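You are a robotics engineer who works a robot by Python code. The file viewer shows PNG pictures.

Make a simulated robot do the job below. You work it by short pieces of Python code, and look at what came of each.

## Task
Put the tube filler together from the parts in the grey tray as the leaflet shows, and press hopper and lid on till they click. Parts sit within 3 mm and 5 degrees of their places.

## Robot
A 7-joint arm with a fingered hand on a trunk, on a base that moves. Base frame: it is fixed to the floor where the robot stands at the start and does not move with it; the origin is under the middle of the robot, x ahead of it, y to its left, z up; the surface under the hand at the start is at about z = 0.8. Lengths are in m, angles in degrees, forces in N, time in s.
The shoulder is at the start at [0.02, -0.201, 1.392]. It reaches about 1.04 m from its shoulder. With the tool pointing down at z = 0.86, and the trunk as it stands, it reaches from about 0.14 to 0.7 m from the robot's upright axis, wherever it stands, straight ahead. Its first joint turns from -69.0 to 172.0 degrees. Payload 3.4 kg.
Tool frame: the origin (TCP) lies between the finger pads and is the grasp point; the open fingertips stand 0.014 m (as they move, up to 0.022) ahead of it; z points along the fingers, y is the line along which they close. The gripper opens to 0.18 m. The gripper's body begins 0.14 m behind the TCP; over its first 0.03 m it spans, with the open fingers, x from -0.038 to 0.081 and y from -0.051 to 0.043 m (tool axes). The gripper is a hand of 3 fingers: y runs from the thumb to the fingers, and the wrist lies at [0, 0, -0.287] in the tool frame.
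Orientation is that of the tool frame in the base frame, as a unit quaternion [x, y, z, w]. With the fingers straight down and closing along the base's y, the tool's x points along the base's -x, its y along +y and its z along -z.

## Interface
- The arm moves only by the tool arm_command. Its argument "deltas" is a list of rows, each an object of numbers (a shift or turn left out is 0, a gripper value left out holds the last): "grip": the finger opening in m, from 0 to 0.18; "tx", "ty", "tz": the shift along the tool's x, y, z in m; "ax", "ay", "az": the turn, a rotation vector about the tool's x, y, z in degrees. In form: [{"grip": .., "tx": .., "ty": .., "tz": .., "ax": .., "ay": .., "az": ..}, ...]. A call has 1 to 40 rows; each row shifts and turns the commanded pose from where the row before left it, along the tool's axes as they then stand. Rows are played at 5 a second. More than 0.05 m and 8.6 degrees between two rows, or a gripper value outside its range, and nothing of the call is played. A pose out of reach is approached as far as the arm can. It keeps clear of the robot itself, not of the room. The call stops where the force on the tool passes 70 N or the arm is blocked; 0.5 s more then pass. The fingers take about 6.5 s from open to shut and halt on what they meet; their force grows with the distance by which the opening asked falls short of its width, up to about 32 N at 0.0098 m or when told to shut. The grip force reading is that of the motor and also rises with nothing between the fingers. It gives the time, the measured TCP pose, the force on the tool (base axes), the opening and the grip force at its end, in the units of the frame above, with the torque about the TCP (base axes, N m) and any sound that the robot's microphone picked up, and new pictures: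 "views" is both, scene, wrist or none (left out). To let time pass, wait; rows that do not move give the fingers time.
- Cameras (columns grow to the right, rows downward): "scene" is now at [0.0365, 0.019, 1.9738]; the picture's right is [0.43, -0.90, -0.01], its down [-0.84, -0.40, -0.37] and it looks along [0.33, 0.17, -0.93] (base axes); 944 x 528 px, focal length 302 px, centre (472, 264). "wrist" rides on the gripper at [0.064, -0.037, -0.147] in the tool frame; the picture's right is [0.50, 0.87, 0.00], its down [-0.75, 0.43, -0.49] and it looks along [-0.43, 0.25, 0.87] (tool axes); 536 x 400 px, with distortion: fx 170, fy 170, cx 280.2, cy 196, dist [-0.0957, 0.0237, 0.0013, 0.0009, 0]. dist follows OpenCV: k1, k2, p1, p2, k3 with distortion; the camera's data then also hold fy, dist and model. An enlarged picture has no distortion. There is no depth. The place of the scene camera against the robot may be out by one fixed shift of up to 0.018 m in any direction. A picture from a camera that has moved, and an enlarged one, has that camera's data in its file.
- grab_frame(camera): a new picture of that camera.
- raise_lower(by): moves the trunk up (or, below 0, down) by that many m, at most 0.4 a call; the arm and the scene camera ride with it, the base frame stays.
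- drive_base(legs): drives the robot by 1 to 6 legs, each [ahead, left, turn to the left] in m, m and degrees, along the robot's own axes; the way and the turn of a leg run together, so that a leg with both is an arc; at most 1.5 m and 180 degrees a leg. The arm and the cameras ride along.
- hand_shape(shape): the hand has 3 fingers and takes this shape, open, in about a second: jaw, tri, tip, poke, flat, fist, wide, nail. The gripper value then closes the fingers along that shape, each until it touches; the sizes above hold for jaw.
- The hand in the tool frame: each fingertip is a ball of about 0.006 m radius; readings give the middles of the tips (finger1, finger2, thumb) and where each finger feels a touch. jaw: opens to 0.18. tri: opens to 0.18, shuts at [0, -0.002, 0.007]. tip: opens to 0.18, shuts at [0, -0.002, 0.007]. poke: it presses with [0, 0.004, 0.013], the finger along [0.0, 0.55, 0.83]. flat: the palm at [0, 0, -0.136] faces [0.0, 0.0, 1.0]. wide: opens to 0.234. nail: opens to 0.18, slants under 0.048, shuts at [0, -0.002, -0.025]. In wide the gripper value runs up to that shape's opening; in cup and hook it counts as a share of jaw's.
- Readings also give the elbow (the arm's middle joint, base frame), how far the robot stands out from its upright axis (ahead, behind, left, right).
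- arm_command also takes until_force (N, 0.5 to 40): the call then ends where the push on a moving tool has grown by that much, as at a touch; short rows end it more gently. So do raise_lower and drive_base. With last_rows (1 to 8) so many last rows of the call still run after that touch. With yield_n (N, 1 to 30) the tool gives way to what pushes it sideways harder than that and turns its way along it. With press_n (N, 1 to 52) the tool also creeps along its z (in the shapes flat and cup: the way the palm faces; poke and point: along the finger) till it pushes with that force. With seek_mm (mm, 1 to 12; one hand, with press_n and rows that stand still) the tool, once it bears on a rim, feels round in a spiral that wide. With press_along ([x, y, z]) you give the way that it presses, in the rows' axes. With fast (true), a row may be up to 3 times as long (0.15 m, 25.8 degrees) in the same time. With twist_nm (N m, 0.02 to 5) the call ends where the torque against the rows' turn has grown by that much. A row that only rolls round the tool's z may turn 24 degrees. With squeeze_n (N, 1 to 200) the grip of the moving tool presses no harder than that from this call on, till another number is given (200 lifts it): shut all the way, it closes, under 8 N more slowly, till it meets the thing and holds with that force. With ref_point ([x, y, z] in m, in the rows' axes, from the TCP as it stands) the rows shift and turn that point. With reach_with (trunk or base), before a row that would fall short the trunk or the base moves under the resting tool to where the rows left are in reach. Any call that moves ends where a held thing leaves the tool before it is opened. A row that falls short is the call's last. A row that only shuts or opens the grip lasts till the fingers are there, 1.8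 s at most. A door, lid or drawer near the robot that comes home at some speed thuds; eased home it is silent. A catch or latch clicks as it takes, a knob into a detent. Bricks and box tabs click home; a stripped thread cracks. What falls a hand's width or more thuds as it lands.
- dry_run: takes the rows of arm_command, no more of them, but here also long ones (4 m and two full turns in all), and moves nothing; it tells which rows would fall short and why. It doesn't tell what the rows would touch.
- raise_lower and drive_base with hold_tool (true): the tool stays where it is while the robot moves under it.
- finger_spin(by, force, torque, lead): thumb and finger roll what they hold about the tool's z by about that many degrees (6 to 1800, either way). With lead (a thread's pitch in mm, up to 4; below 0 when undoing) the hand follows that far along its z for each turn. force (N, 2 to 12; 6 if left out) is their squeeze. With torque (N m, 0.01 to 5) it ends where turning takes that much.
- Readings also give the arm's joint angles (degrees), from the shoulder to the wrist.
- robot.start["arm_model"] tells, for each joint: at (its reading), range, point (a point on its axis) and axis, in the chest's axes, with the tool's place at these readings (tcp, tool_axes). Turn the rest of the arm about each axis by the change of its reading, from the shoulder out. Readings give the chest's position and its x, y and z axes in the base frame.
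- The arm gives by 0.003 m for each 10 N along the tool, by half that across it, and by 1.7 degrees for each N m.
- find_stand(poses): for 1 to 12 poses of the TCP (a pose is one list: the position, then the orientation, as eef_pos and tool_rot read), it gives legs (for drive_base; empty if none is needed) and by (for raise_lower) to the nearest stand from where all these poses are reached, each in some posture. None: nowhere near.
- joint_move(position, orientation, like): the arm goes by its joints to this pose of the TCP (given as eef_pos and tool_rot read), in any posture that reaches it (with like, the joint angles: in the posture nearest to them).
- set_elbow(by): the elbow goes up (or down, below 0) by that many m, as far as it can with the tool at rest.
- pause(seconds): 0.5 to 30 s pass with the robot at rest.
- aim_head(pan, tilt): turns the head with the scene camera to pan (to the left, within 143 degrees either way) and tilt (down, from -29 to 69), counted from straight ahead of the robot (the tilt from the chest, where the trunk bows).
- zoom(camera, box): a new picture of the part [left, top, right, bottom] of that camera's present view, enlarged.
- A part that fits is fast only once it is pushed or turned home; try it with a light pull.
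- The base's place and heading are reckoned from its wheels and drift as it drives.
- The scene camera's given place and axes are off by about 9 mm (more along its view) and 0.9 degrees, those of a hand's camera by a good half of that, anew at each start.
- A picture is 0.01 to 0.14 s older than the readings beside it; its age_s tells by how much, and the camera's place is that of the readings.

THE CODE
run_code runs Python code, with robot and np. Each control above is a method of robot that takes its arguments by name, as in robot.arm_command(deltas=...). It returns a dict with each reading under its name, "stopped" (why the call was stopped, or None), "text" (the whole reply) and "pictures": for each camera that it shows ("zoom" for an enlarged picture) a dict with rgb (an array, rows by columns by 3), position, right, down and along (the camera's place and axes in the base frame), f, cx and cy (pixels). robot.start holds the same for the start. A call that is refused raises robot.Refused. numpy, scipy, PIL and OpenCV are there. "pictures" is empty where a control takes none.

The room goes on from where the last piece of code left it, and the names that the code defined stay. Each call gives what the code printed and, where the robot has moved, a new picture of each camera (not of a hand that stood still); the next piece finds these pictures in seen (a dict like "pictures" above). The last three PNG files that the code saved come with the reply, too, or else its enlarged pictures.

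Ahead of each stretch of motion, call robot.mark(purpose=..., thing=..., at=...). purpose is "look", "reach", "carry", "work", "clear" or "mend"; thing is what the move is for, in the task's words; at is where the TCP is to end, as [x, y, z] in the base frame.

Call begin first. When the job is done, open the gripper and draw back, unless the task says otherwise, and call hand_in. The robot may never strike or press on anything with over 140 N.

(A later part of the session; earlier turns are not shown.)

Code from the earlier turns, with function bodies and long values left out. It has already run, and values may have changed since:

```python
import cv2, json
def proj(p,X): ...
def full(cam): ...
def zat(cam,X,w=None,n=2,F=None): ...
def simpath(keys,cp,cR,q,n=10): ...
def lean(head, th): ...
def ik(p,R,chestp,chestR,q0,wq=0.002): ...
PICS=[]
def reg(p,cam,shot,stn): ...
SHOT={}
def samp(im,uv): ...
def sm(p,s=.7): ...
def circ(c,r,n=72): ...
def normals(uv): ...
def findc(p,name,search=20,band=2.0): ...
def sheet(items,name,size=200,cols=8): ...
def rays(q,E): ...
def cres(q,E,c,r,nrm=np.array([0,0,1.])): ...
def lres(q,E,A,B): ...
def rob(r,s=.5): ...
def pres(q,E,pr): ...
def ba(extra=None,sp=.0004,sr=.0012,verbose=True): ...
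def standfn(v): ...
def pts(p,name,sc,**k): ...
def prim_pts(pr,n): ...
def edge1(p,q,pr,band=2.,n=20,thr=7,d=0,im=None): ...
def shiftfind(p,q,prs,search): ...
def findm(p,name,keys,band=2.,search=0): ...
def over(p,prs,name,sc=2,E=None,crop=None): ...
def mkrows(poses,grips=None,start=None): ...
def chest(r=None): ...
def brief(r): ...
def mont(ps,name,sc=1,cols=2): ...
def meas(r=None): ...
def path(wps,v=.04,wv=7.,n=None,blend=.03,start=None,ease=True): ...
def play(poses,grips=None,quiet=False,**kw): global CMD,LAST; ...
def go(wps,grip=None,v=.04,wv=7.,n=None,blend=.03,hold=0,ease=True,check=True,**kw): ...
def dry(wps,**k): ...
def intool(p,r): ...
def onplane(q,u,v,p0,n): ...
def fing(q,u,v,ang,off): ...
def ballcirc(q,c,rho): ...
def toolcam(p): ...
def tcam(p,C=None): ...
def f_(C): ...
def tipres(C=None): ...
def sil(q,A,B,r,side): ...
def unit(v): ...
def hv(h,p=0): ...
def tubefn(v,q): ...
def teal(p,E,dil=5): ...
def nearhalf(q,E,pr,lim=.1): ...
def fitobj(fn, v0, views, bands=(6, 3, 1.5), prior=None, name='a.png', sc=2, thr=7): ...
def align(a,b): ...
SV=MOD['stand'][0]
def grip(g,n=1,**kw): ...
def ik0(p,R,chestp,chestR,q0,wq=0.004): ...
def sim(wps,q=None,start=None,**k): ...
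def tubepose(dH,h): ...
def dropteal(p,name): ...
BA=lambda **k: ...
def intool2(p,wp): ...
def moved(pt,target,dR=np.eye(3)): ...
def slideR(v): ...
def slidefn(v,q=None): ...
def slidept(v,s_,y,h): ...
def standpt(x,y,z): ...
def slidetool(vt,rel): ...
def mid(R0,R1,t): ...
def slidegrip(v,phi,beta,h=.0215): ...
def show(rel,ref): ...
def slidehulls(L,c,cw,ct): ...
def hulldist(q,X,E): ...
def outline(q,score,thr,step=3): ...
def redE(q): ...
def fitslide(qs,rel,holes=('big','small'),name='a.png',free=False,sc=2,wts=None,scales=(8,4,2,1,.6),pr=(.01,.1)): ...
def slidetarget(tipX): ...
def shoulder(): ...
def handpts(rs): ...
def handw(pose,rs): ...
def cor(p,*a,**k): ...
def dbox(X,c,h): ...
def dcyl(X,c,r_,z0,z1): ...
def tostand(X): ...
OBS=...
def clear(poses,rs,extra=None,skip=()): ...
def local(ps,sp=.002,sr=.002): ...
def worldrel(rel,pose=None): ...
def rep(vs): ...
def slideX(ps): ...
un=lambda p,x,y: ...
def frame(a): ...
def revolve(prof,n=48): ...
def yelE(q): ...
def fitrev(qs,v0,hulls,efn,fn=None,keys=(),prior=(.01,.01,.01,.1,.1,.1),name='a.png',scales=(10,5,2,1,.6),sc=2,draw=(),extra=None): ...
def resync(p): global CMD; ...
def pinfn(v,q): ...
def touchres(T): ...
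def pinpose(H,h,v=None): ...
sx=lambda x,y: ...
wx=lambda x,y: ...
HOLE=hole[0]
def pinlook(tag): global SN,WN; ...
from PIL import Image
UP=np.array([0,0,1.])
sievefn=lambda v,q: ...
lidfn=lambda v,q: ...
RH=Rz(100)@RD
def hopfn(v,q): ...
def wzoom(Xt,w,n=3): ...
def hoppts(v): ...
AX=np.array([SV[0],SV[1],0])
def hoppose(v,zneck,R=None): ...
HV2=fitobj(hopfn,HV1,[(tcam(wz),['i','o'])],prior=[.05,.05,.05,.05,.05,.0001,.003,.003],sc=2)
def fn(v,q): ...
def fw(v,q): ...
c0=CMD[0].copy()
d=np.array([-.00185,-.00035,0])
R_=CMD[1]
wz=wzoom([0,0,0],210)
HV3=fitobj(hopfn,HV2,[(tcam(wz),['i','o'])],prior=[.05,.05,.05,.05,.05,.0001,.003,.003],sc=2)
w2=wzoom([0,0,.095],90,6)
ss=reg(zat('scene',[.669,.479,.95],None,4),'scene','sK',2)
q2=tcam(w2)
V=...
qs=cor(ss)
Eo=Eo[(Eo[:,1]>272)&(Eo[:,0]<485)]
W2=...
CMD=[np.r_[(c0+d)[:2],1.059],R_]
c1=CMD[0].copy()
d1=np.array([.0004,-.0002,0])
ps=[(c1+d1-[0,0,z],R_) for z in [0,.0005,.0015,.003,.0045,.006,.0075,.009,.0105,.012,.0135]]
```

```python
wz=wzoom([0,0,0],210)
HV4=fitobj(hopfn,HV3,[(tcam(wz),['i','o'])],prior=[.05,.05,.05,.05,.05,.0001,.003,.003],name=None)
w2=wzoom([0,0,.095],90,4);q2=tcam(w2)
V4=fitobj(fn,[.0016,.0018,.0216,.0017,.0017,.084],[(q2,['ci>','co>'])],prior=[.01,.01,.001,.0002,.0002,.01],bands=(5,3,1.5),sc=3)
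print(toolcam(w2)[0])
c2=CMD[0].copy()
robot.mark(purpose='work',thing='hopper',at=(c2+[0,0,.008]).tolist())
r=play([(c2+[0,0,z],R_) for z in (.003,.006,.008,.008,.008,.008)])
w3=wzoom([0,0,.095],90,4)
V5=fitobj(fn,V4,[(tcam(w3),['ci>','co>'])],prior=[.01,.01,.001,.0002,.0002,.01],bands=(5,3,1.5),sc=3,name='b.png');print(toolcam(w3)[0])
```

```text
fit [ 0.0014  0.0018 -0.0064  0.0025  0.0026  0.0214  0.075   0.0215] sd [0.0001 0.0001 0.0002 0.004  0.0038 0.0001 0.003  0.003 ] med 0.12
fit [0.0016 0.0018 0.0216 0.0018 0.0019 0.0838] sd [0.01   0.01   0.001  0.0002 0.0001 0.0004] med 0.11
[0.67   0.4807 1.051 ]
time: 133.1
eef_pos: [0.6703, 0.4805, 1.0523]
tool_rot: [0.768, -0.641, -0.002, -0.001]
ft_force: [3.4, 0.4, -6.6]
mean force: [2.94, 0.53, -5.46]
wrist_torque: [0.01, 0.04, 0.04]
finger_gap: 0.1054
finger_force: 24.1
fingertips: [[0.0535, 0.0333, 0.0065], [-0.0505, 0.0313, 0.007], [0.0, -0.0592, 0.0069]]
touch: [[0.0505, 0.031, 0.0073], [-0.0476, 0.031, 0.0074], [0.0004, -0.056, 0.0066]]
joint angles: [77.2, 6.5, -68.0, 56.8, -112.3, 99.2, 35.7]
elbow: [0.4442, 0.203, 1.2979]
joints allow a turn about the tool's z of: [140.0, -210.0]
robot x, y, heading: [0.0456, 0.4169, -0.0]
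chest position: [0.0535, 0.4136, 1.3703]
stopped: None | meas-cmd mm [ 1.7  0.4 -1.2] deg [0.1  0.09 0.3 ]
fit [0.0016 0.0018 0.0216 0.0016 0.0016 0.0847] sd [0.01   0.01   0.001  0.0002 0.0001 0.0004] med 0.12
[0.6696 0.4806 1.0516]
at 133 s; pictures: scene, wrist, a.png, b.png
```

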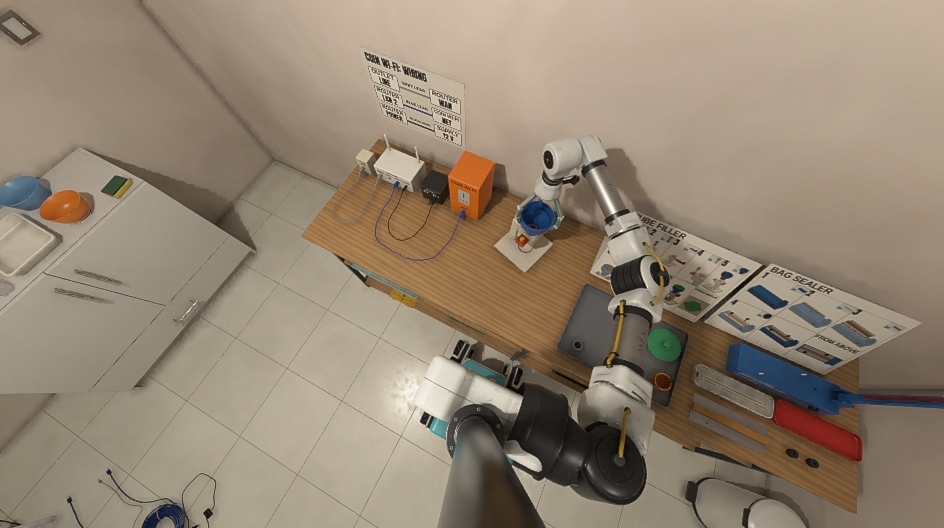

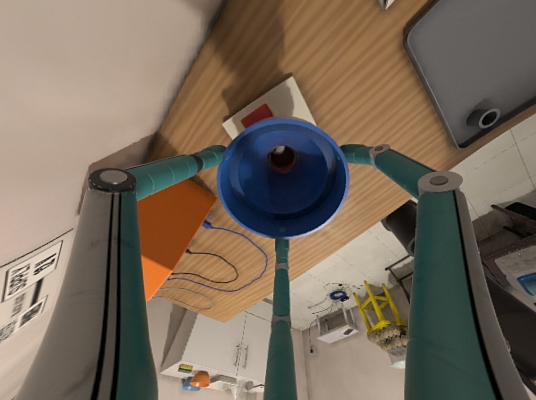

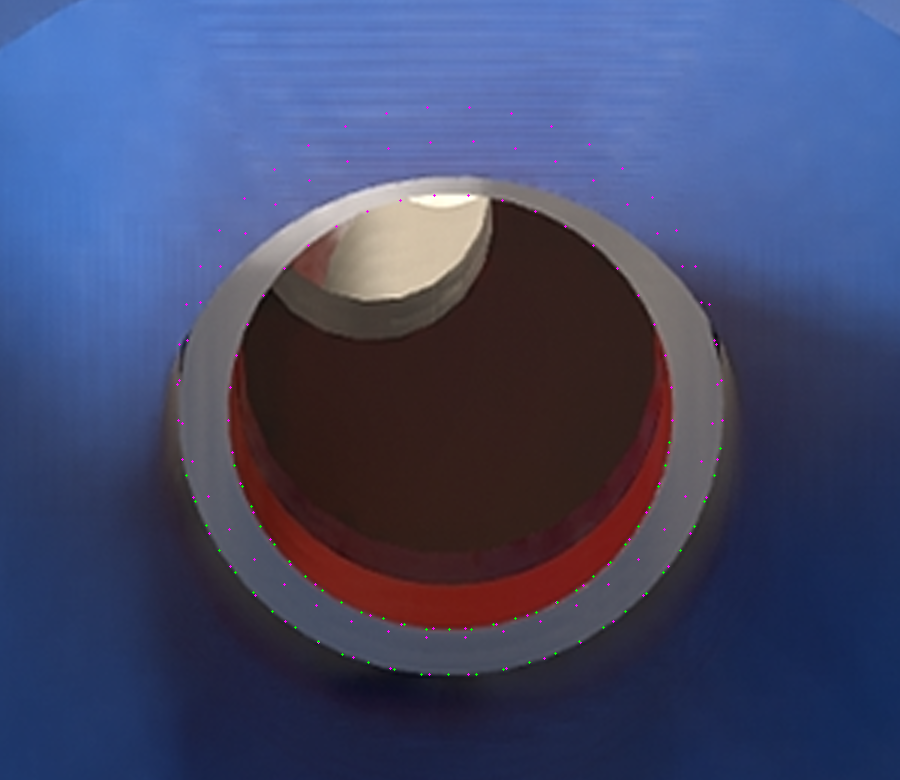

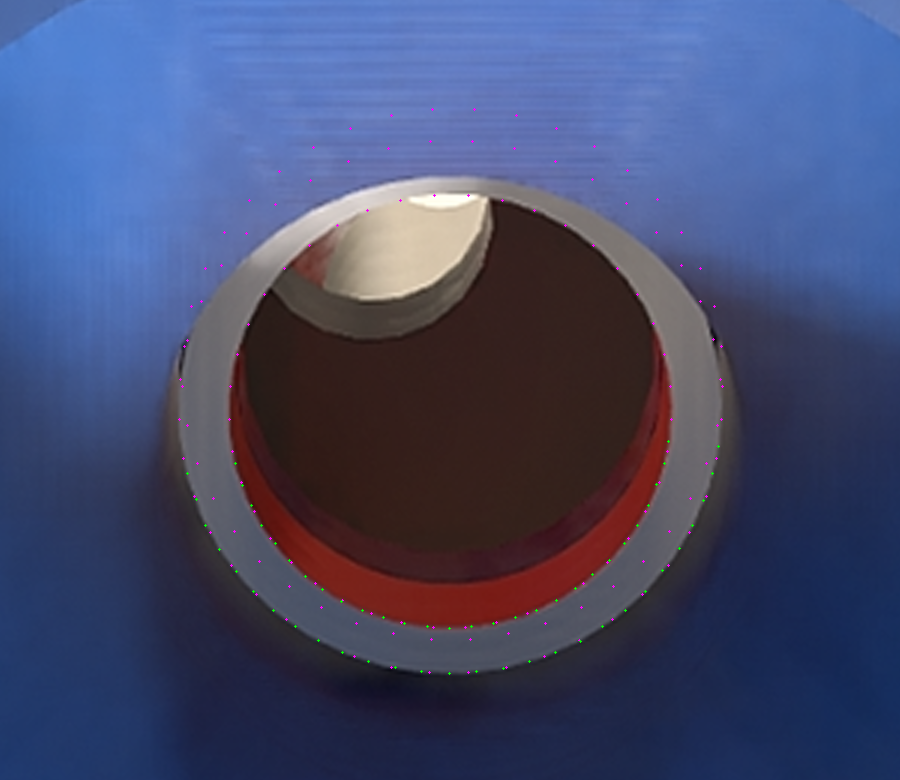

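```python
ZR=1.0565
def dhop(X):
    r_=np.linalg.norm(X[:,:2]-AX[:2],axis=1);P=np.stack([r_,X[:,2]],1)
    poly=np.array([[-.01,.9565],[.027,.9565],[.027,ZR-.075],[.058,ZR-.035],[.058,ZR],[-.01,ZR]],np.float32)
    return -np.array([cv2.pointPolygonTest(poly*1000,(float(a*1000),float(b*1000)),True) for a,b in P])/1000
OBS['hopper']=dhop
c3=CMD[0].copy();GS=np.array([.5150,.0039,.8255])
wS=[(c3+[0,0,.045],RH),(c3+[-.04,-.13,.045],RH),(GS+[.01,.04,.10],RH),(GS+[0,0,.05],RH),(GS+[0,0,.028],RH)]
ps=path(wS,v=.035,blend=.02,n=22);print(len(ps));dry(wS,v=.035,blend=.02,n=22)
gr=[.132]*4+[.03]*(len(ps)-4)
ok=min(clear(ps[:4],.071).values())>3 and min(clear(ps[4:],.05).values())>8
if ok:
    robot.mark(purpose='clear',thing='hopper',at=(c3+[0,0,.045]).tolist())
    r=play([(c3+[.0008,0,-.002],RH)]*5,[.132]*5,quiet=True);print(r['finger_gap'],r['fingertips'],r['ft_force'],r.get('touch'))
    if r['finger_gap']>.125:
        robot.mark(purpose='reach',thing='sieve',at=GS.tolist())
        r=play(ps,gr)
```

```text
22
every row is in reach
clearance mm {'head': 96.9, 'column': 102.7, 'collar': 96.2, 'wall': 139.5, 'leaflet': 240.7, 'hopper': 7.9, 'table': 249.3, 'sealer': 743.2, 'slide': 81.4, 'pin': 90.9}
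clearance mm {'head': 129.5, 'column': 154.6, 'collar': 125.7, 'wall': 169.0, 'leaflet': 97.7, 'hopper': 29.2, 'table': 40.0, 'sealer': 281.0, 'slide': 119.3, 'pin': 127.8}
0.1336 [[0.0628, 0.0361, 0.0075], [-0.0622, 0.0369, 0.0082], [-0.001, -0.0724, 0.0078]] [-0.4, -0.4, -0.2] None
time: 140.3
eef_pos: [0.5165, 0.0049, 0.8523]
tool_rot: [0.767, -0.641, -0.001, -0.002]
ft_force: [0.1, -0.5, 0.2]
wrist_torque: [-0.04, 0.02, 0.01]
finger_gap: 0.0288
finger_force: 0.0
fingertips: [[0.0179, 0.011, 0.0065], [-0.0177, 0.0106, 0.0074], [0.0, -0.0219, 0.008]]
joint angles: [48.1, 67.2, -68.0, 85.8, -104.5, 71.6, 7.6]
elbow: [0.2071, -0.1265, 1.2616]
joints allow a turn about the tool's z of: [160.0, -180.0]
robot x, y, heading: [0.0456, 0.4169, -0.0]
chest position: [0.0491, 0.4084, 1.3709]
stopped: None | meas-cmd mm [ 1.5  1.  -1.2] deg [ 0.25 -0.06  0.23]
at 140 s; pictures: scene, wrist
```

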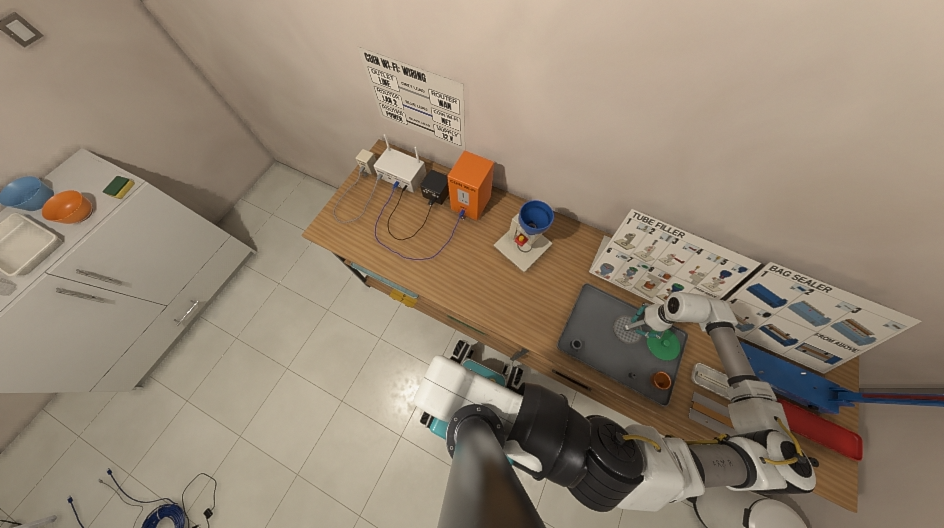

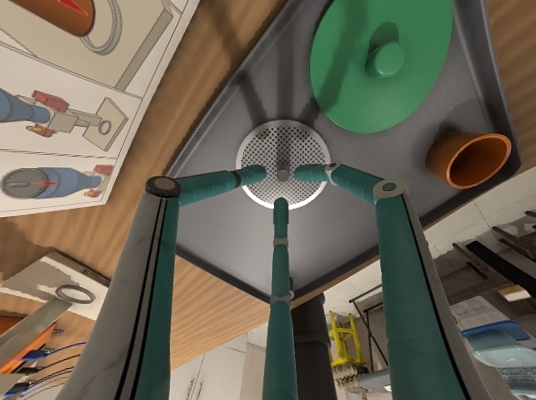

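```python
F=full('wrist')
WS={k:reg(zat('wrist',X,w,3,F),'wrist','wS',2) for k,X,w in (('sieve',[.515,.004,.81],150),('lid',[.5195,-.126,.81],230),('cup',[.384,-.136,.822],120),('stand',[.669,.479,.84],170))}
def sievet(v,q):
    n=unit(np.array([v[3],v[4],1.]));c=np.array(v[:3])
    return {'i':('c',c,.0473,n),'o':('c',c,.0534,n),'k':('c',c-n*v[5],v[6],n)}
ST0=fitobj(sievet,[0,0,.0445,0,0,.018,.007],[(tcam(WS['sieve']),['i','o>','k'])],prior=[.05,.05,.05,.004,.004,.003,.001],sc=2)
ss=reg(zat('scene',[.669,.479,.95],None,4),'scene','sL',2);findm(ss,'stand',['tF','tL','bL'],2.,6); local([ss])
W3=fitobj(fw,[AX[0],AX[1],.9565,0,0,.027],[(cor(ss),['i','o>'])],prior=[.0002,.0002,.01,.002,.002,.0001],name='b.png',sc=2)
mont([WS[k] for k in ('lid','cup','stand','sieve')],'c.png',1.7,2)
print(toolcam(F)[0])
```

```text
fit [0.0012 0.0018 0.0432 0.0008 0.0022 0.0181 0.0073] sd [0.0002 0.0001 0.0003 0.0037 0.0034 0.0005 0.0001] med 0.4
sL [ 1.1 -1.4 -0.5  1.3  1.1 -0.3] med 0.22
fit [ 0.6691  0.4788  0.9624  0.0019 -0.0046  0.027 ] sd [0.0002 0.0001 0.0004 0.0017 0.0015 0.0001] med 0.36
[0.5171 0.0047 0.8512]
at 140 s; pictures: a.png, b.png, c.png
```

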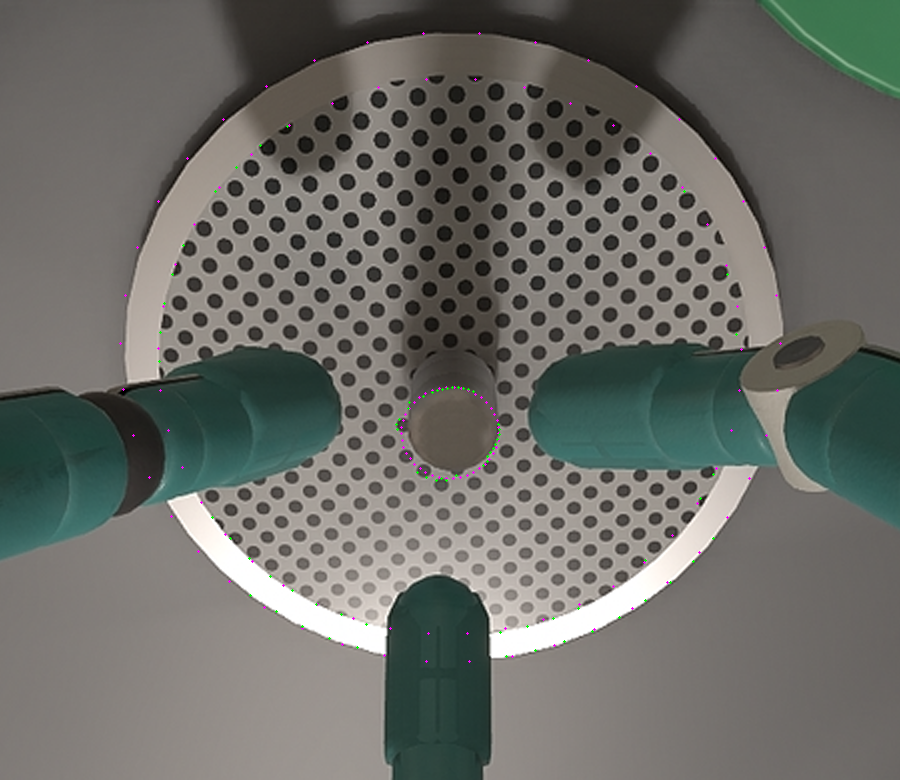

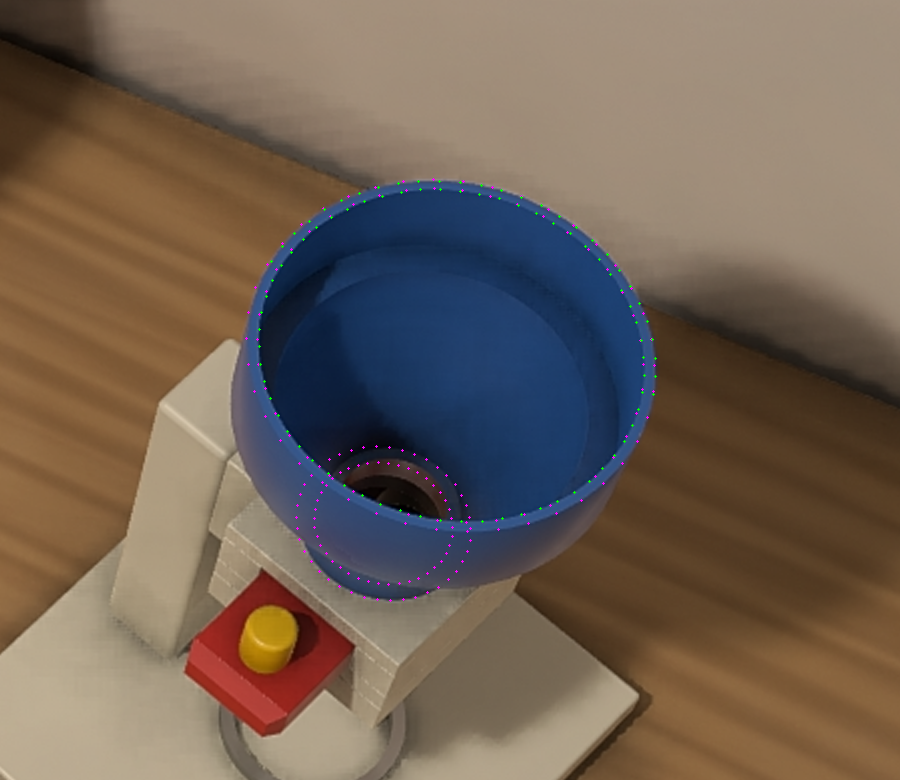

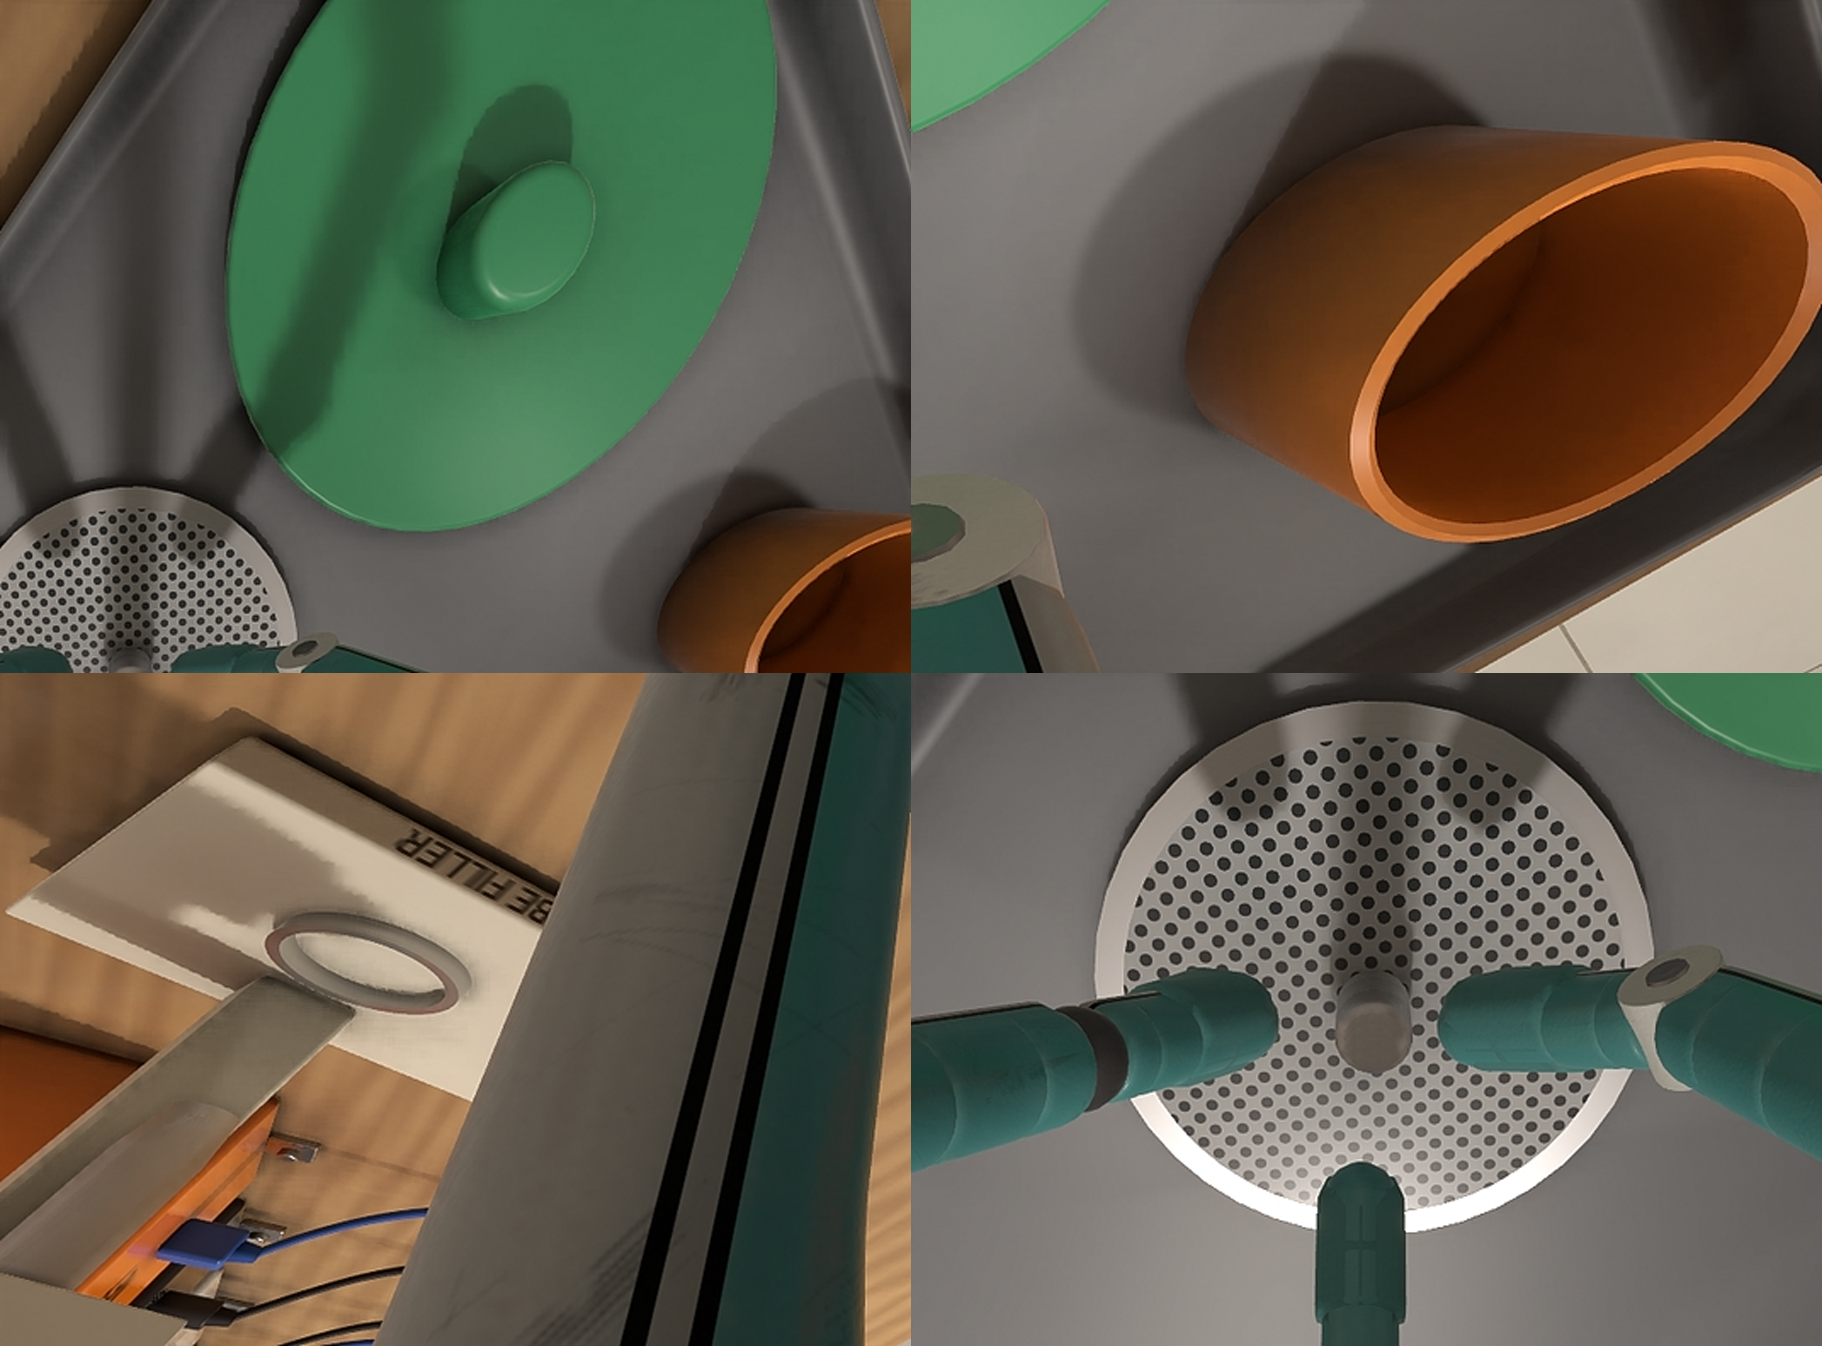

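```python
sI=[p for p in PICS if p.get('shot')=='sI'][0]
SHOT['sL'][:]=0
prs=[standfn(SV)[k] for k in ['tF','tR','tB','tL','bL','ci','co','ri','ro']]+list(fw([AX[0],AX[1],.9565,0,0,.027],0).values())+[('c',HOLE+[0,0,.016],.008,UP)]
over(ss,prs,'a.png',2)
def orth(p,x0,x1,y0,y1,z,res=.0005):
    q=cor(p);xs=np.arange(x1,x0,-res);ys=np.arange(y1,y0,-res);X=np.stack(np.meshgrid(xs,ys,indexing='ij'),-1).reshape(-1,2)
    u=proj(q,np.c_[X,np.full(len(X),z)]).reshape(len(xs),len(ys),2).astype(np.float32)-.5
    return cv2.remap(p['rgb'],u[...,0],u[...,1],cv2.INTER_CUBIC)
def shiftmm(a,b,box,z,res=.0005):
    A,B=[cv2.GaussianBlur(cv2.cvtColor(orth(p,*box,z,res),cv2.COLOR_RGB2GRAY).astype(np.float32),(0,0),1) for p in (a,b)]
    cc,M=cv2.findTransformECC(A,B,np.eye(2,3,dtype=np.float32),cv2.MOTION_TRANSLATION,(3,200,1e-7))
    return round(cc,3),(-M[::-1,2]*res*1000).round(2)
print('plate corner',shiftmm(sI,ss,(.54,.60,.39,.47),.814),'plate left',shiftmm(sI,ss,(.58,.66,.55,.63),.814),'box/anchor',shiftmm(sI,ss,(.68,.74,.72,.84),.80))
```

```text
plate corner (0.685, array([-2.9 ,  2.14], dtype=float32)) plate left (0.987, array([-0.73, -0.12], dtype=float32)) box/anchor (0.786, array([-0.22, 12.32], dtype=float32))
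at 140 s; pictures: a.png
```

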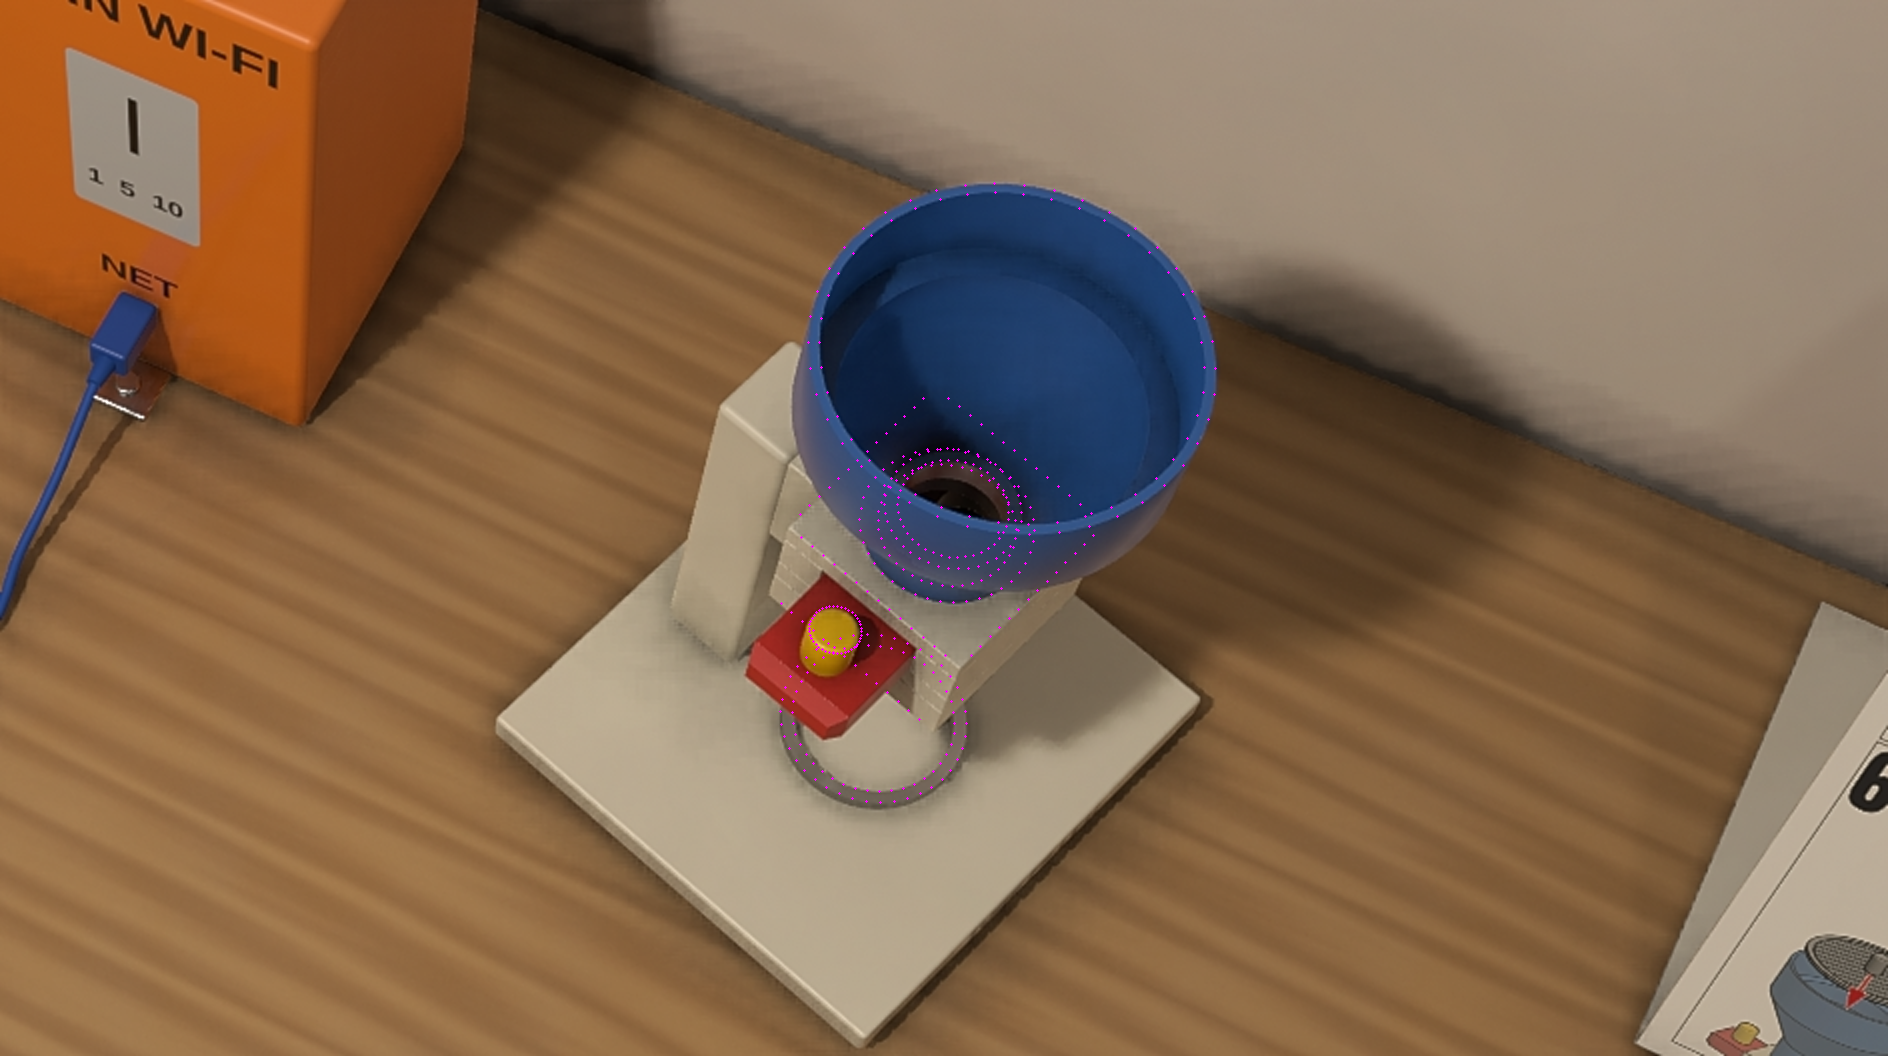

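```python
G=CMD[0]+CMD[1]@np.array([.0010,.0015,.0262])
robot.mark(purpose='reach',thing='sieve',at=G.tolist())
r=go([(G,RH)],grip=.022,v=.01,quiet=True);print(r['stopped'],r['ft_force'],r['finger_gap'],r['finger_force'],r.get('touch'))
if not r['stopped'] and r['finger_force']<1 and abs(r['ft_force'][2])<2.5:
    r=grip(0.0,2,squeeze_n=6)
wz=wzoom([0,0,.0165],165)
ST1=fitobj(sievet,[0,0,.017,0,0,.018,.007],[(tcam(wz),['o>'])],prior=[.05,.05,.05,.05,.05,.003,.001],sc=2)
```

```text
None [0.4, -0.1, -0.1] 0.0216 0.0 None
time: 143.2
eef_pos: [0.5163, 0.0042, 0.8266]
tool_rot: [0.767, -0.641, -0.001, -0.002]
ft_force: [0.4, -0.1, -0.1]
mean force: [0.01, 0.04, 0.19]
wrist_torque: [-0.05, 0.03, -0.01]
finger_gap: 0.0105
finger_force: 5.4
fingertips: [[0.0096, 0.0065, 0.0066], [-0.0094, 0.0063, 0.0075], [0.0004, -0.0088, 0.0063]]
touch: [[0.0064, 0.0057, 0.0074], [-0.0067, 0.0053, 0.0066], [-0.0001, -0.0049, 0.0067]]
joint angles: [46.3, 65.8, -68.6, 83.4, -105.3, 69.1, 6.9]
elbow: [0.2067, -0.1227, 1.2519]
joints allow a turn about the tool's z of: [170.0, -180.0]
robot x, y, heading: [0.0456, 0.4169, -0.0]
chest position: [0.0492, 0.4084, 1.3709]
stopped: None | meas-cmd mm [ 2.6  1.5 -0.7] deg [ 0.25 -0.06  0.23]
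fit [-0.0003  0.0018  0.0178 -0.0019 -0.0026  0.018   0.007 ] sd [0.0027 0.0021 0.0019 0.0405 0.0385 0.003  0.001 ] med 0.06
at 143 s; pictures: scene, wrist, a.png
```

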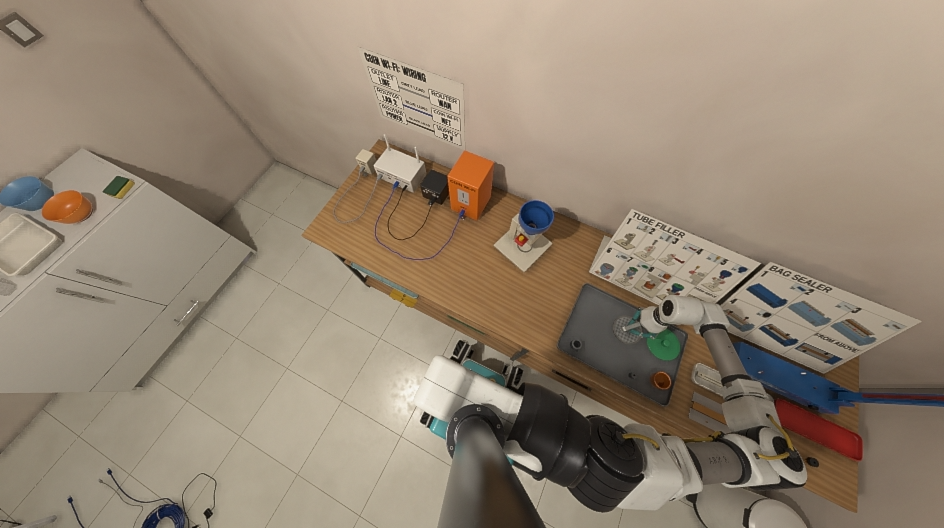

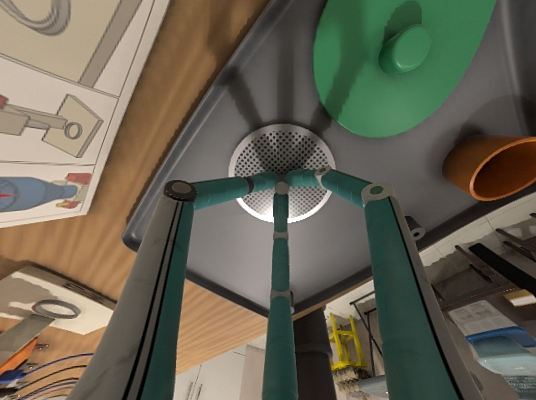

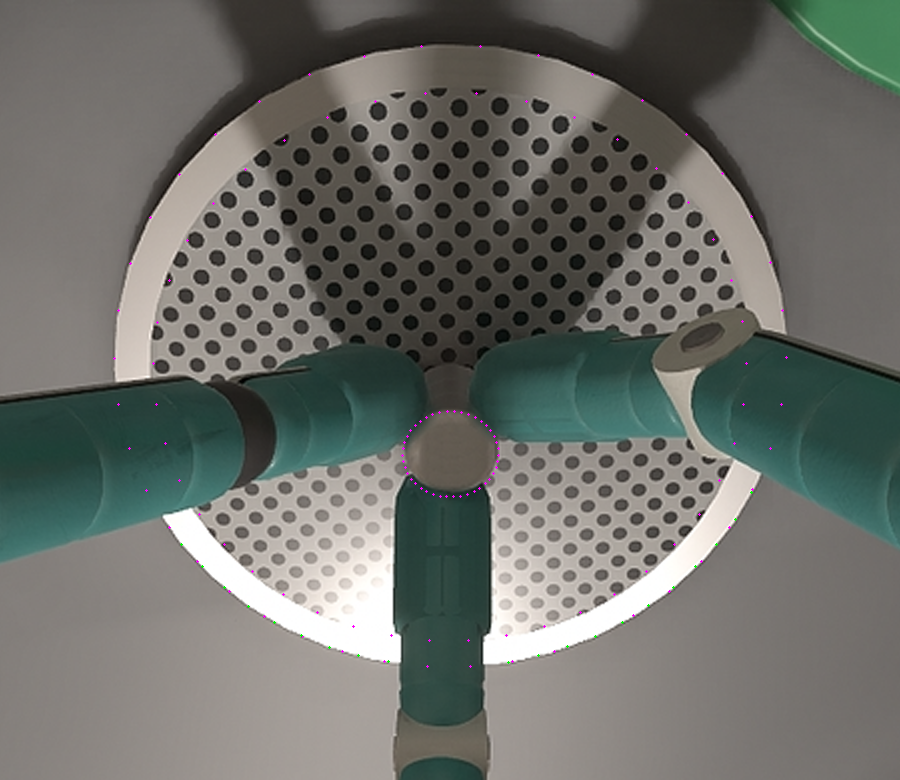

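```python
AXC=np.r_[(c1+d1)[:2],0]+RH@np.array([.0016,.0018,0])   # hopper axis in commanded coordinates
disc=lambda r_,z,c=(0,0):np.array([hv(a)*r_+[c[0],c[1],z] for a in range(0,360,10)])
pS=AXC-RH@np.array([-.0002,.0018,0])+[0,0,ZR+.021+.007];c0=CMD[0].copy()
wT=[(c0+[0,0,.05],RH),(np.array([.615,.31,1.10]),RH),(pS+[0,0,.02],RH),(pS,RH)]
ps=path(wT,v=.035,blend=.025);print(len(ps));cl=clear(ps[2:-3],.012,disc(.0534,.021));clear(ps,.012,disc(.0534,.021))
if min(cl.values())>12:
    robot.mark(purpose='carry',thing='sieve',at=(pS-[0,0,.037]).tolist())
    r=go(wT,v=.035,blend=.025)
    wz=wzoom([0,0,.02],185,4)
    ss=reg(zat('scene',[.669,.479,.97],None,4),'scene','sM',2)
    mont([wz],'a.png',2.5,1);mont([ss],'b.png',2,1)
```

```text
22
clearance mm {'head': 125.3, 'column': 127.6, 'collar': 114.8, 'wall': 163.6, 'leaflet': 107.7, 'hopper': 24.4, 'table': 58.9, 'sealer': 301.9, 'slide': 112.8, 'pin': 118.8}
clearance mm {'head': 107.1, 'column': 107.0, 'collar': 101.5, 'wall': 152.5, 'leaflet': 95.9, 'hopper': 7.0, 'table': 15.7, 'sealer': 288.7, 'slide': 93.7, 'pin': 99.5}
time: 148.2
eef_pos: [0.6698, 0.4788, 1.0867]
tool_rot: [0.767, -0.641, -0.001, -0.002]
ft_force: [0.2, 0.3, -0.2]
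wrist_torque: [-0.05, -0.04, 0.0]
finger_gap: 0.0093
finger_force: 6.2
fingertips: [[0.0096, 0.0065, 0.0066], [-0.0098, 0.0071, 0.007], [0.0004, -0.0088, 0.0063]]
touch: [[0.006, 0.0054, 0.0073], [-0.0072, 0.0047, 0.0066], [-0.0011, -0.0043, 0.0069]]
joint angles: [82.3, 7.3, -72.7, 56.7, -105.7, 98.8, 36.8]
elbow: [0.4519, 0.1983, 1.3289]
joints allow a turn about the tool's z of: [140.0, -210.0]
robot x, y, heading: [0.0456, 0.4168, -0.0]
chest position: [0.0514, 0.4144, 1.3715]
stopped: None | meas-cmd mm [0.9 0.5 2.2] deg [ 0.25 -0.06  0.23]
at 148 s; pictures: scene, wrist, a.png, b.png
```

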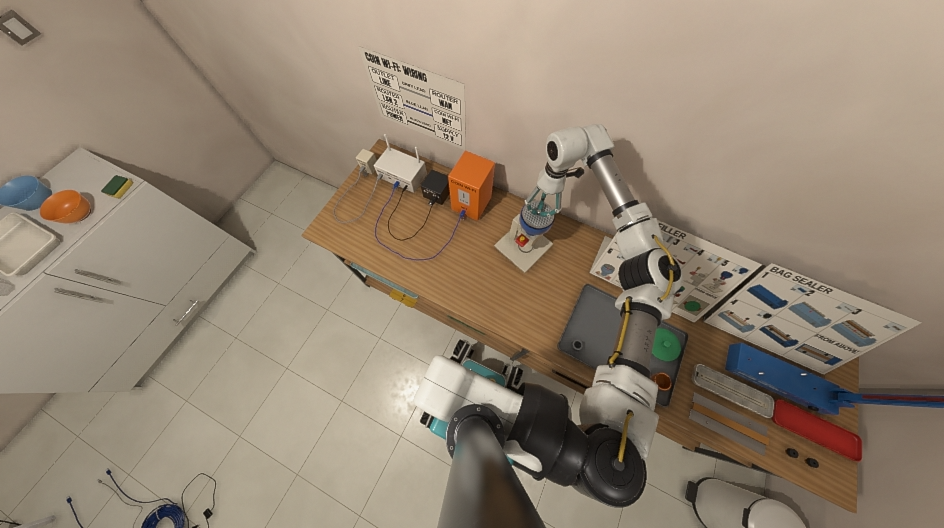

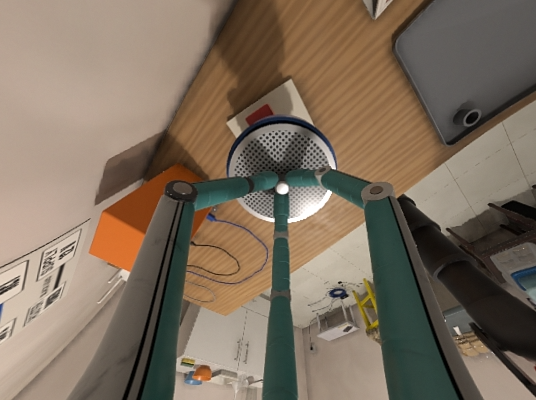

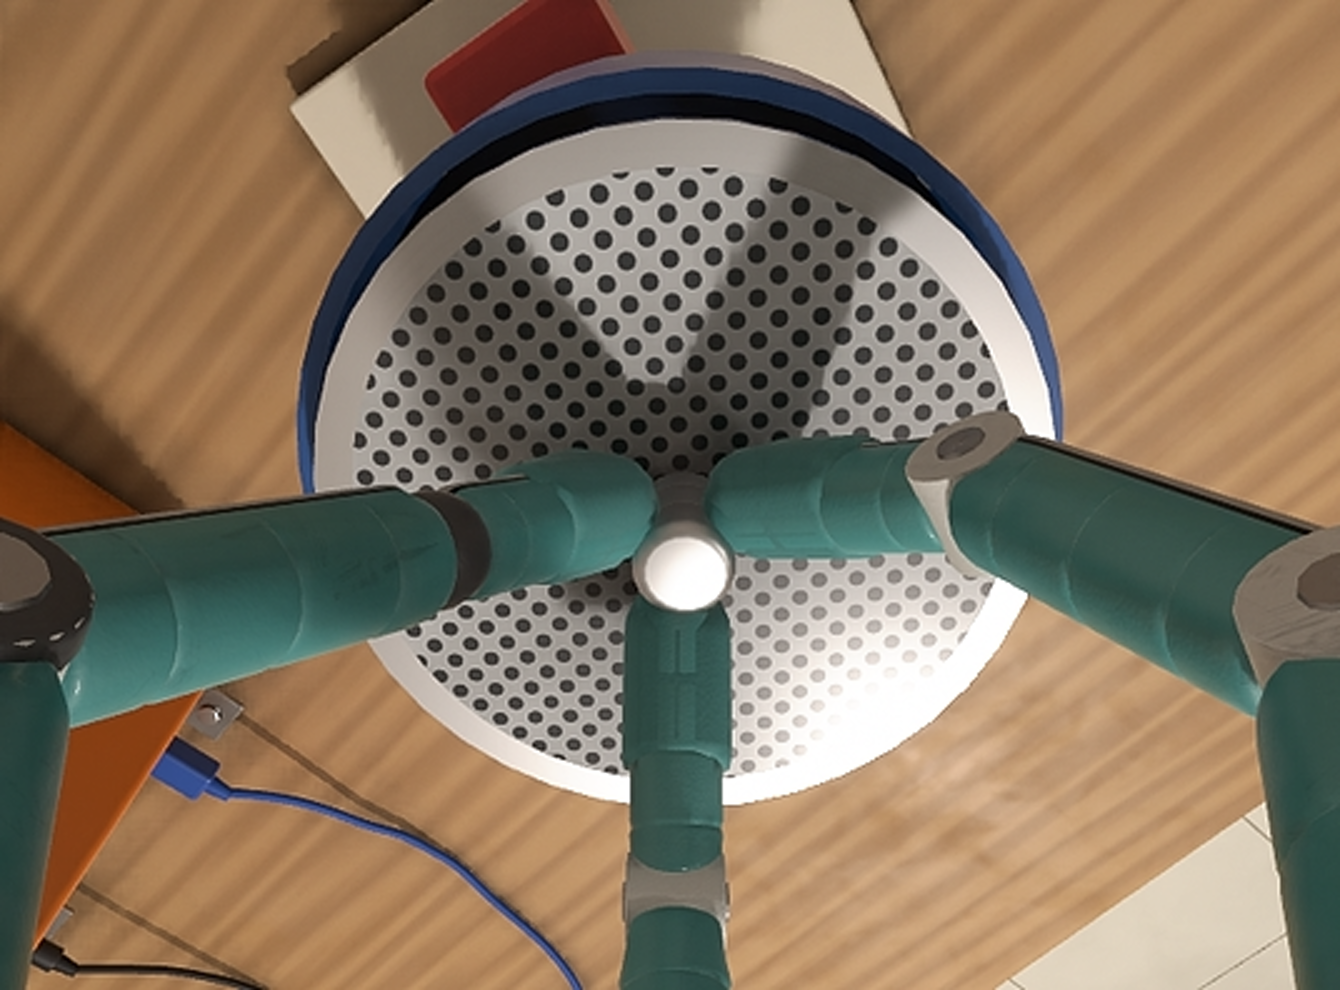

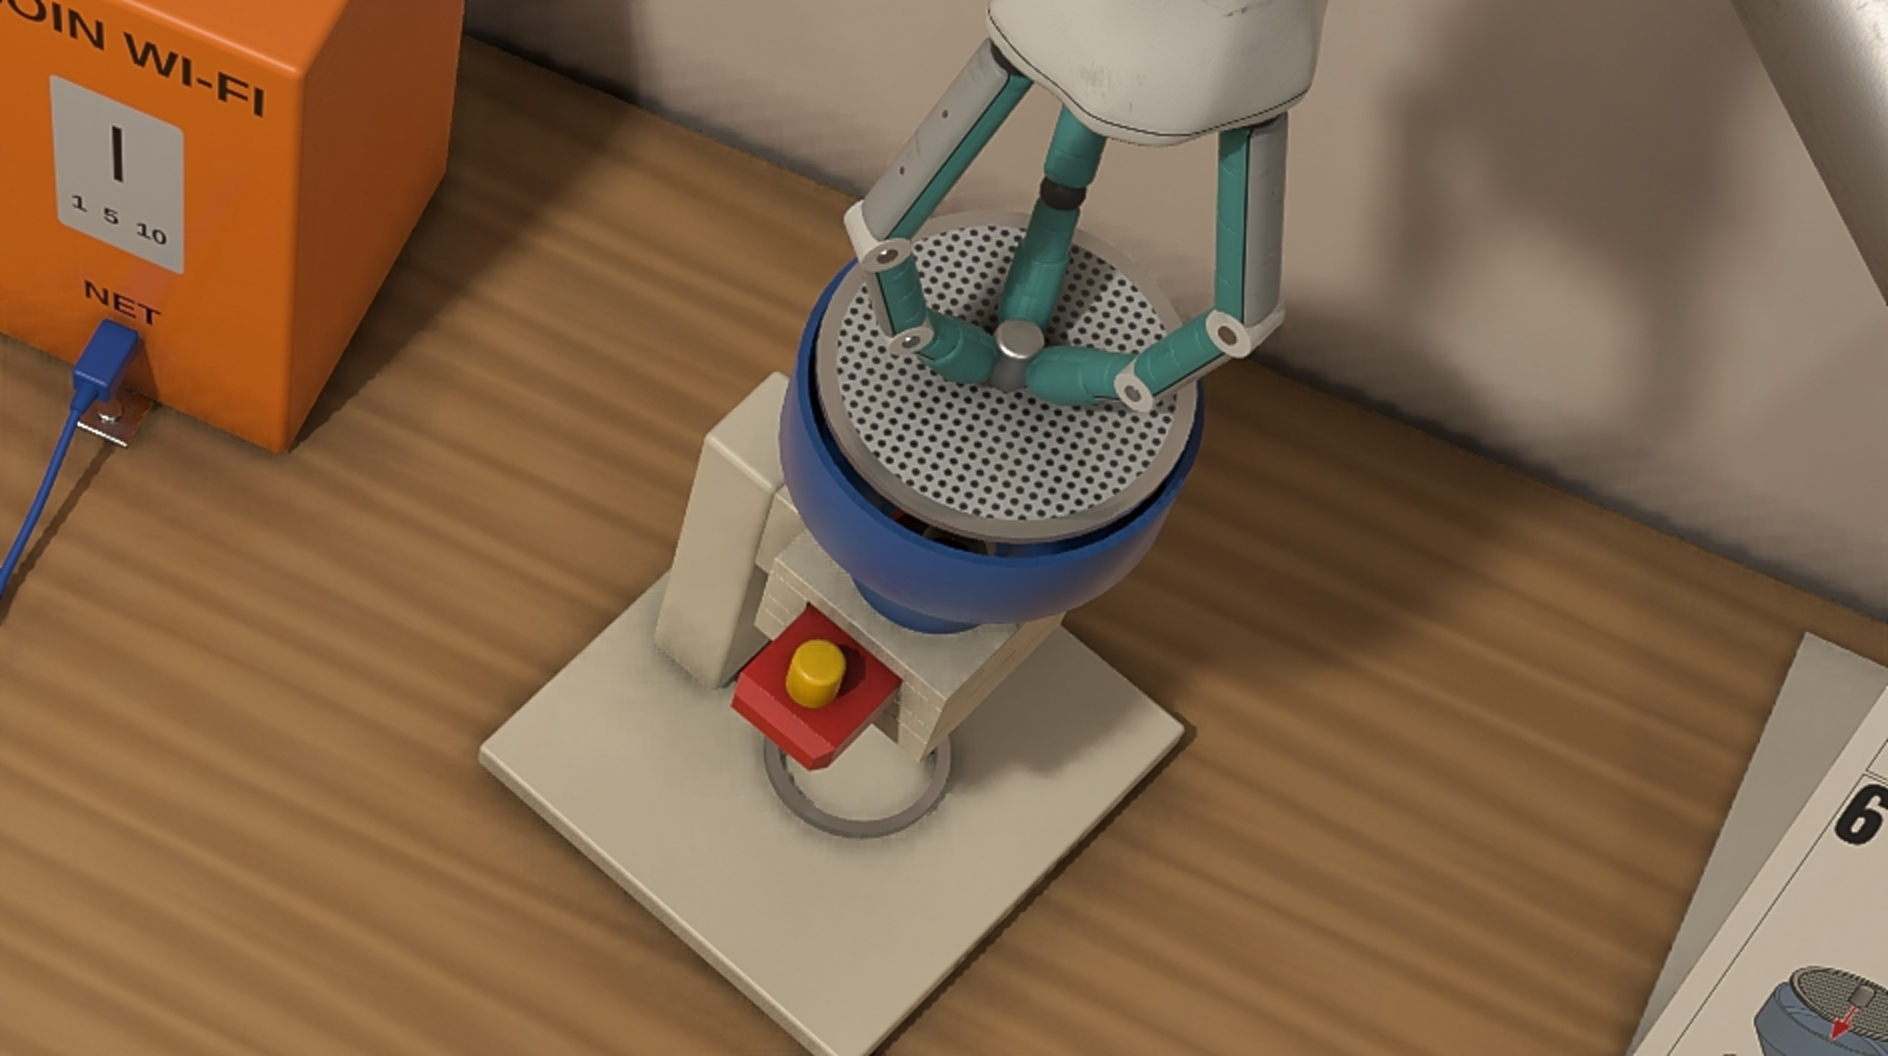

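```python
def wcam(p):
    q=tcam(p);P,R=CMD[0],meas()[1];q.update(position=P+R@q['position'],right=R@q['right'],down=R@q['down'],along=R@q['along']);q['id']='w';return q
qw=wcam(wz);qs=cor(ss);qs['id']='s'
def relfn(v,q):
    H=AX+[0,0,ZR]+(np.array(v[5:8]) if q['id']=='w' else np.r_[v[8:10],0]);n=unit(np.array([v[3],v[4],1.]));c=H+v[:3]
    return {'ho':('c',H,.0579,UP),'hi':('c',H,.0548,UP),'o':('c',c,v[10],n),'ob':('c',c-n*v[11],v[10],n),'k':('c',c+n*v[12],.0065,n)}
RV=fitobj(relfn,[0,0,.011,0,0,0,0,-.001,0,0,.053,.003,.0175],[(qw,['ho<','hi<','o','k']),(qs,['hi<','ob<','k'])],prior=[.02]*3+[.05]*2+[.01]*5+[.001,.001,.002],bands=(4,2.5,1.5),sc=2)
```

```text
fit [-0.0012 -0.0001  0.0107 -0.0154  0.0097 -0.0011 -0.0013  0.0001 -0.0003 -0.      0.0536  0.0024  0.0192] sd [0.0001 0.0002 0.0006 0.0062 0.0069 0.0001 0.0001 0.0005 0.0002 0.0002 0.0001 0.0008 0.0007] med 0.24
at 148 s; pictures: a.png
```

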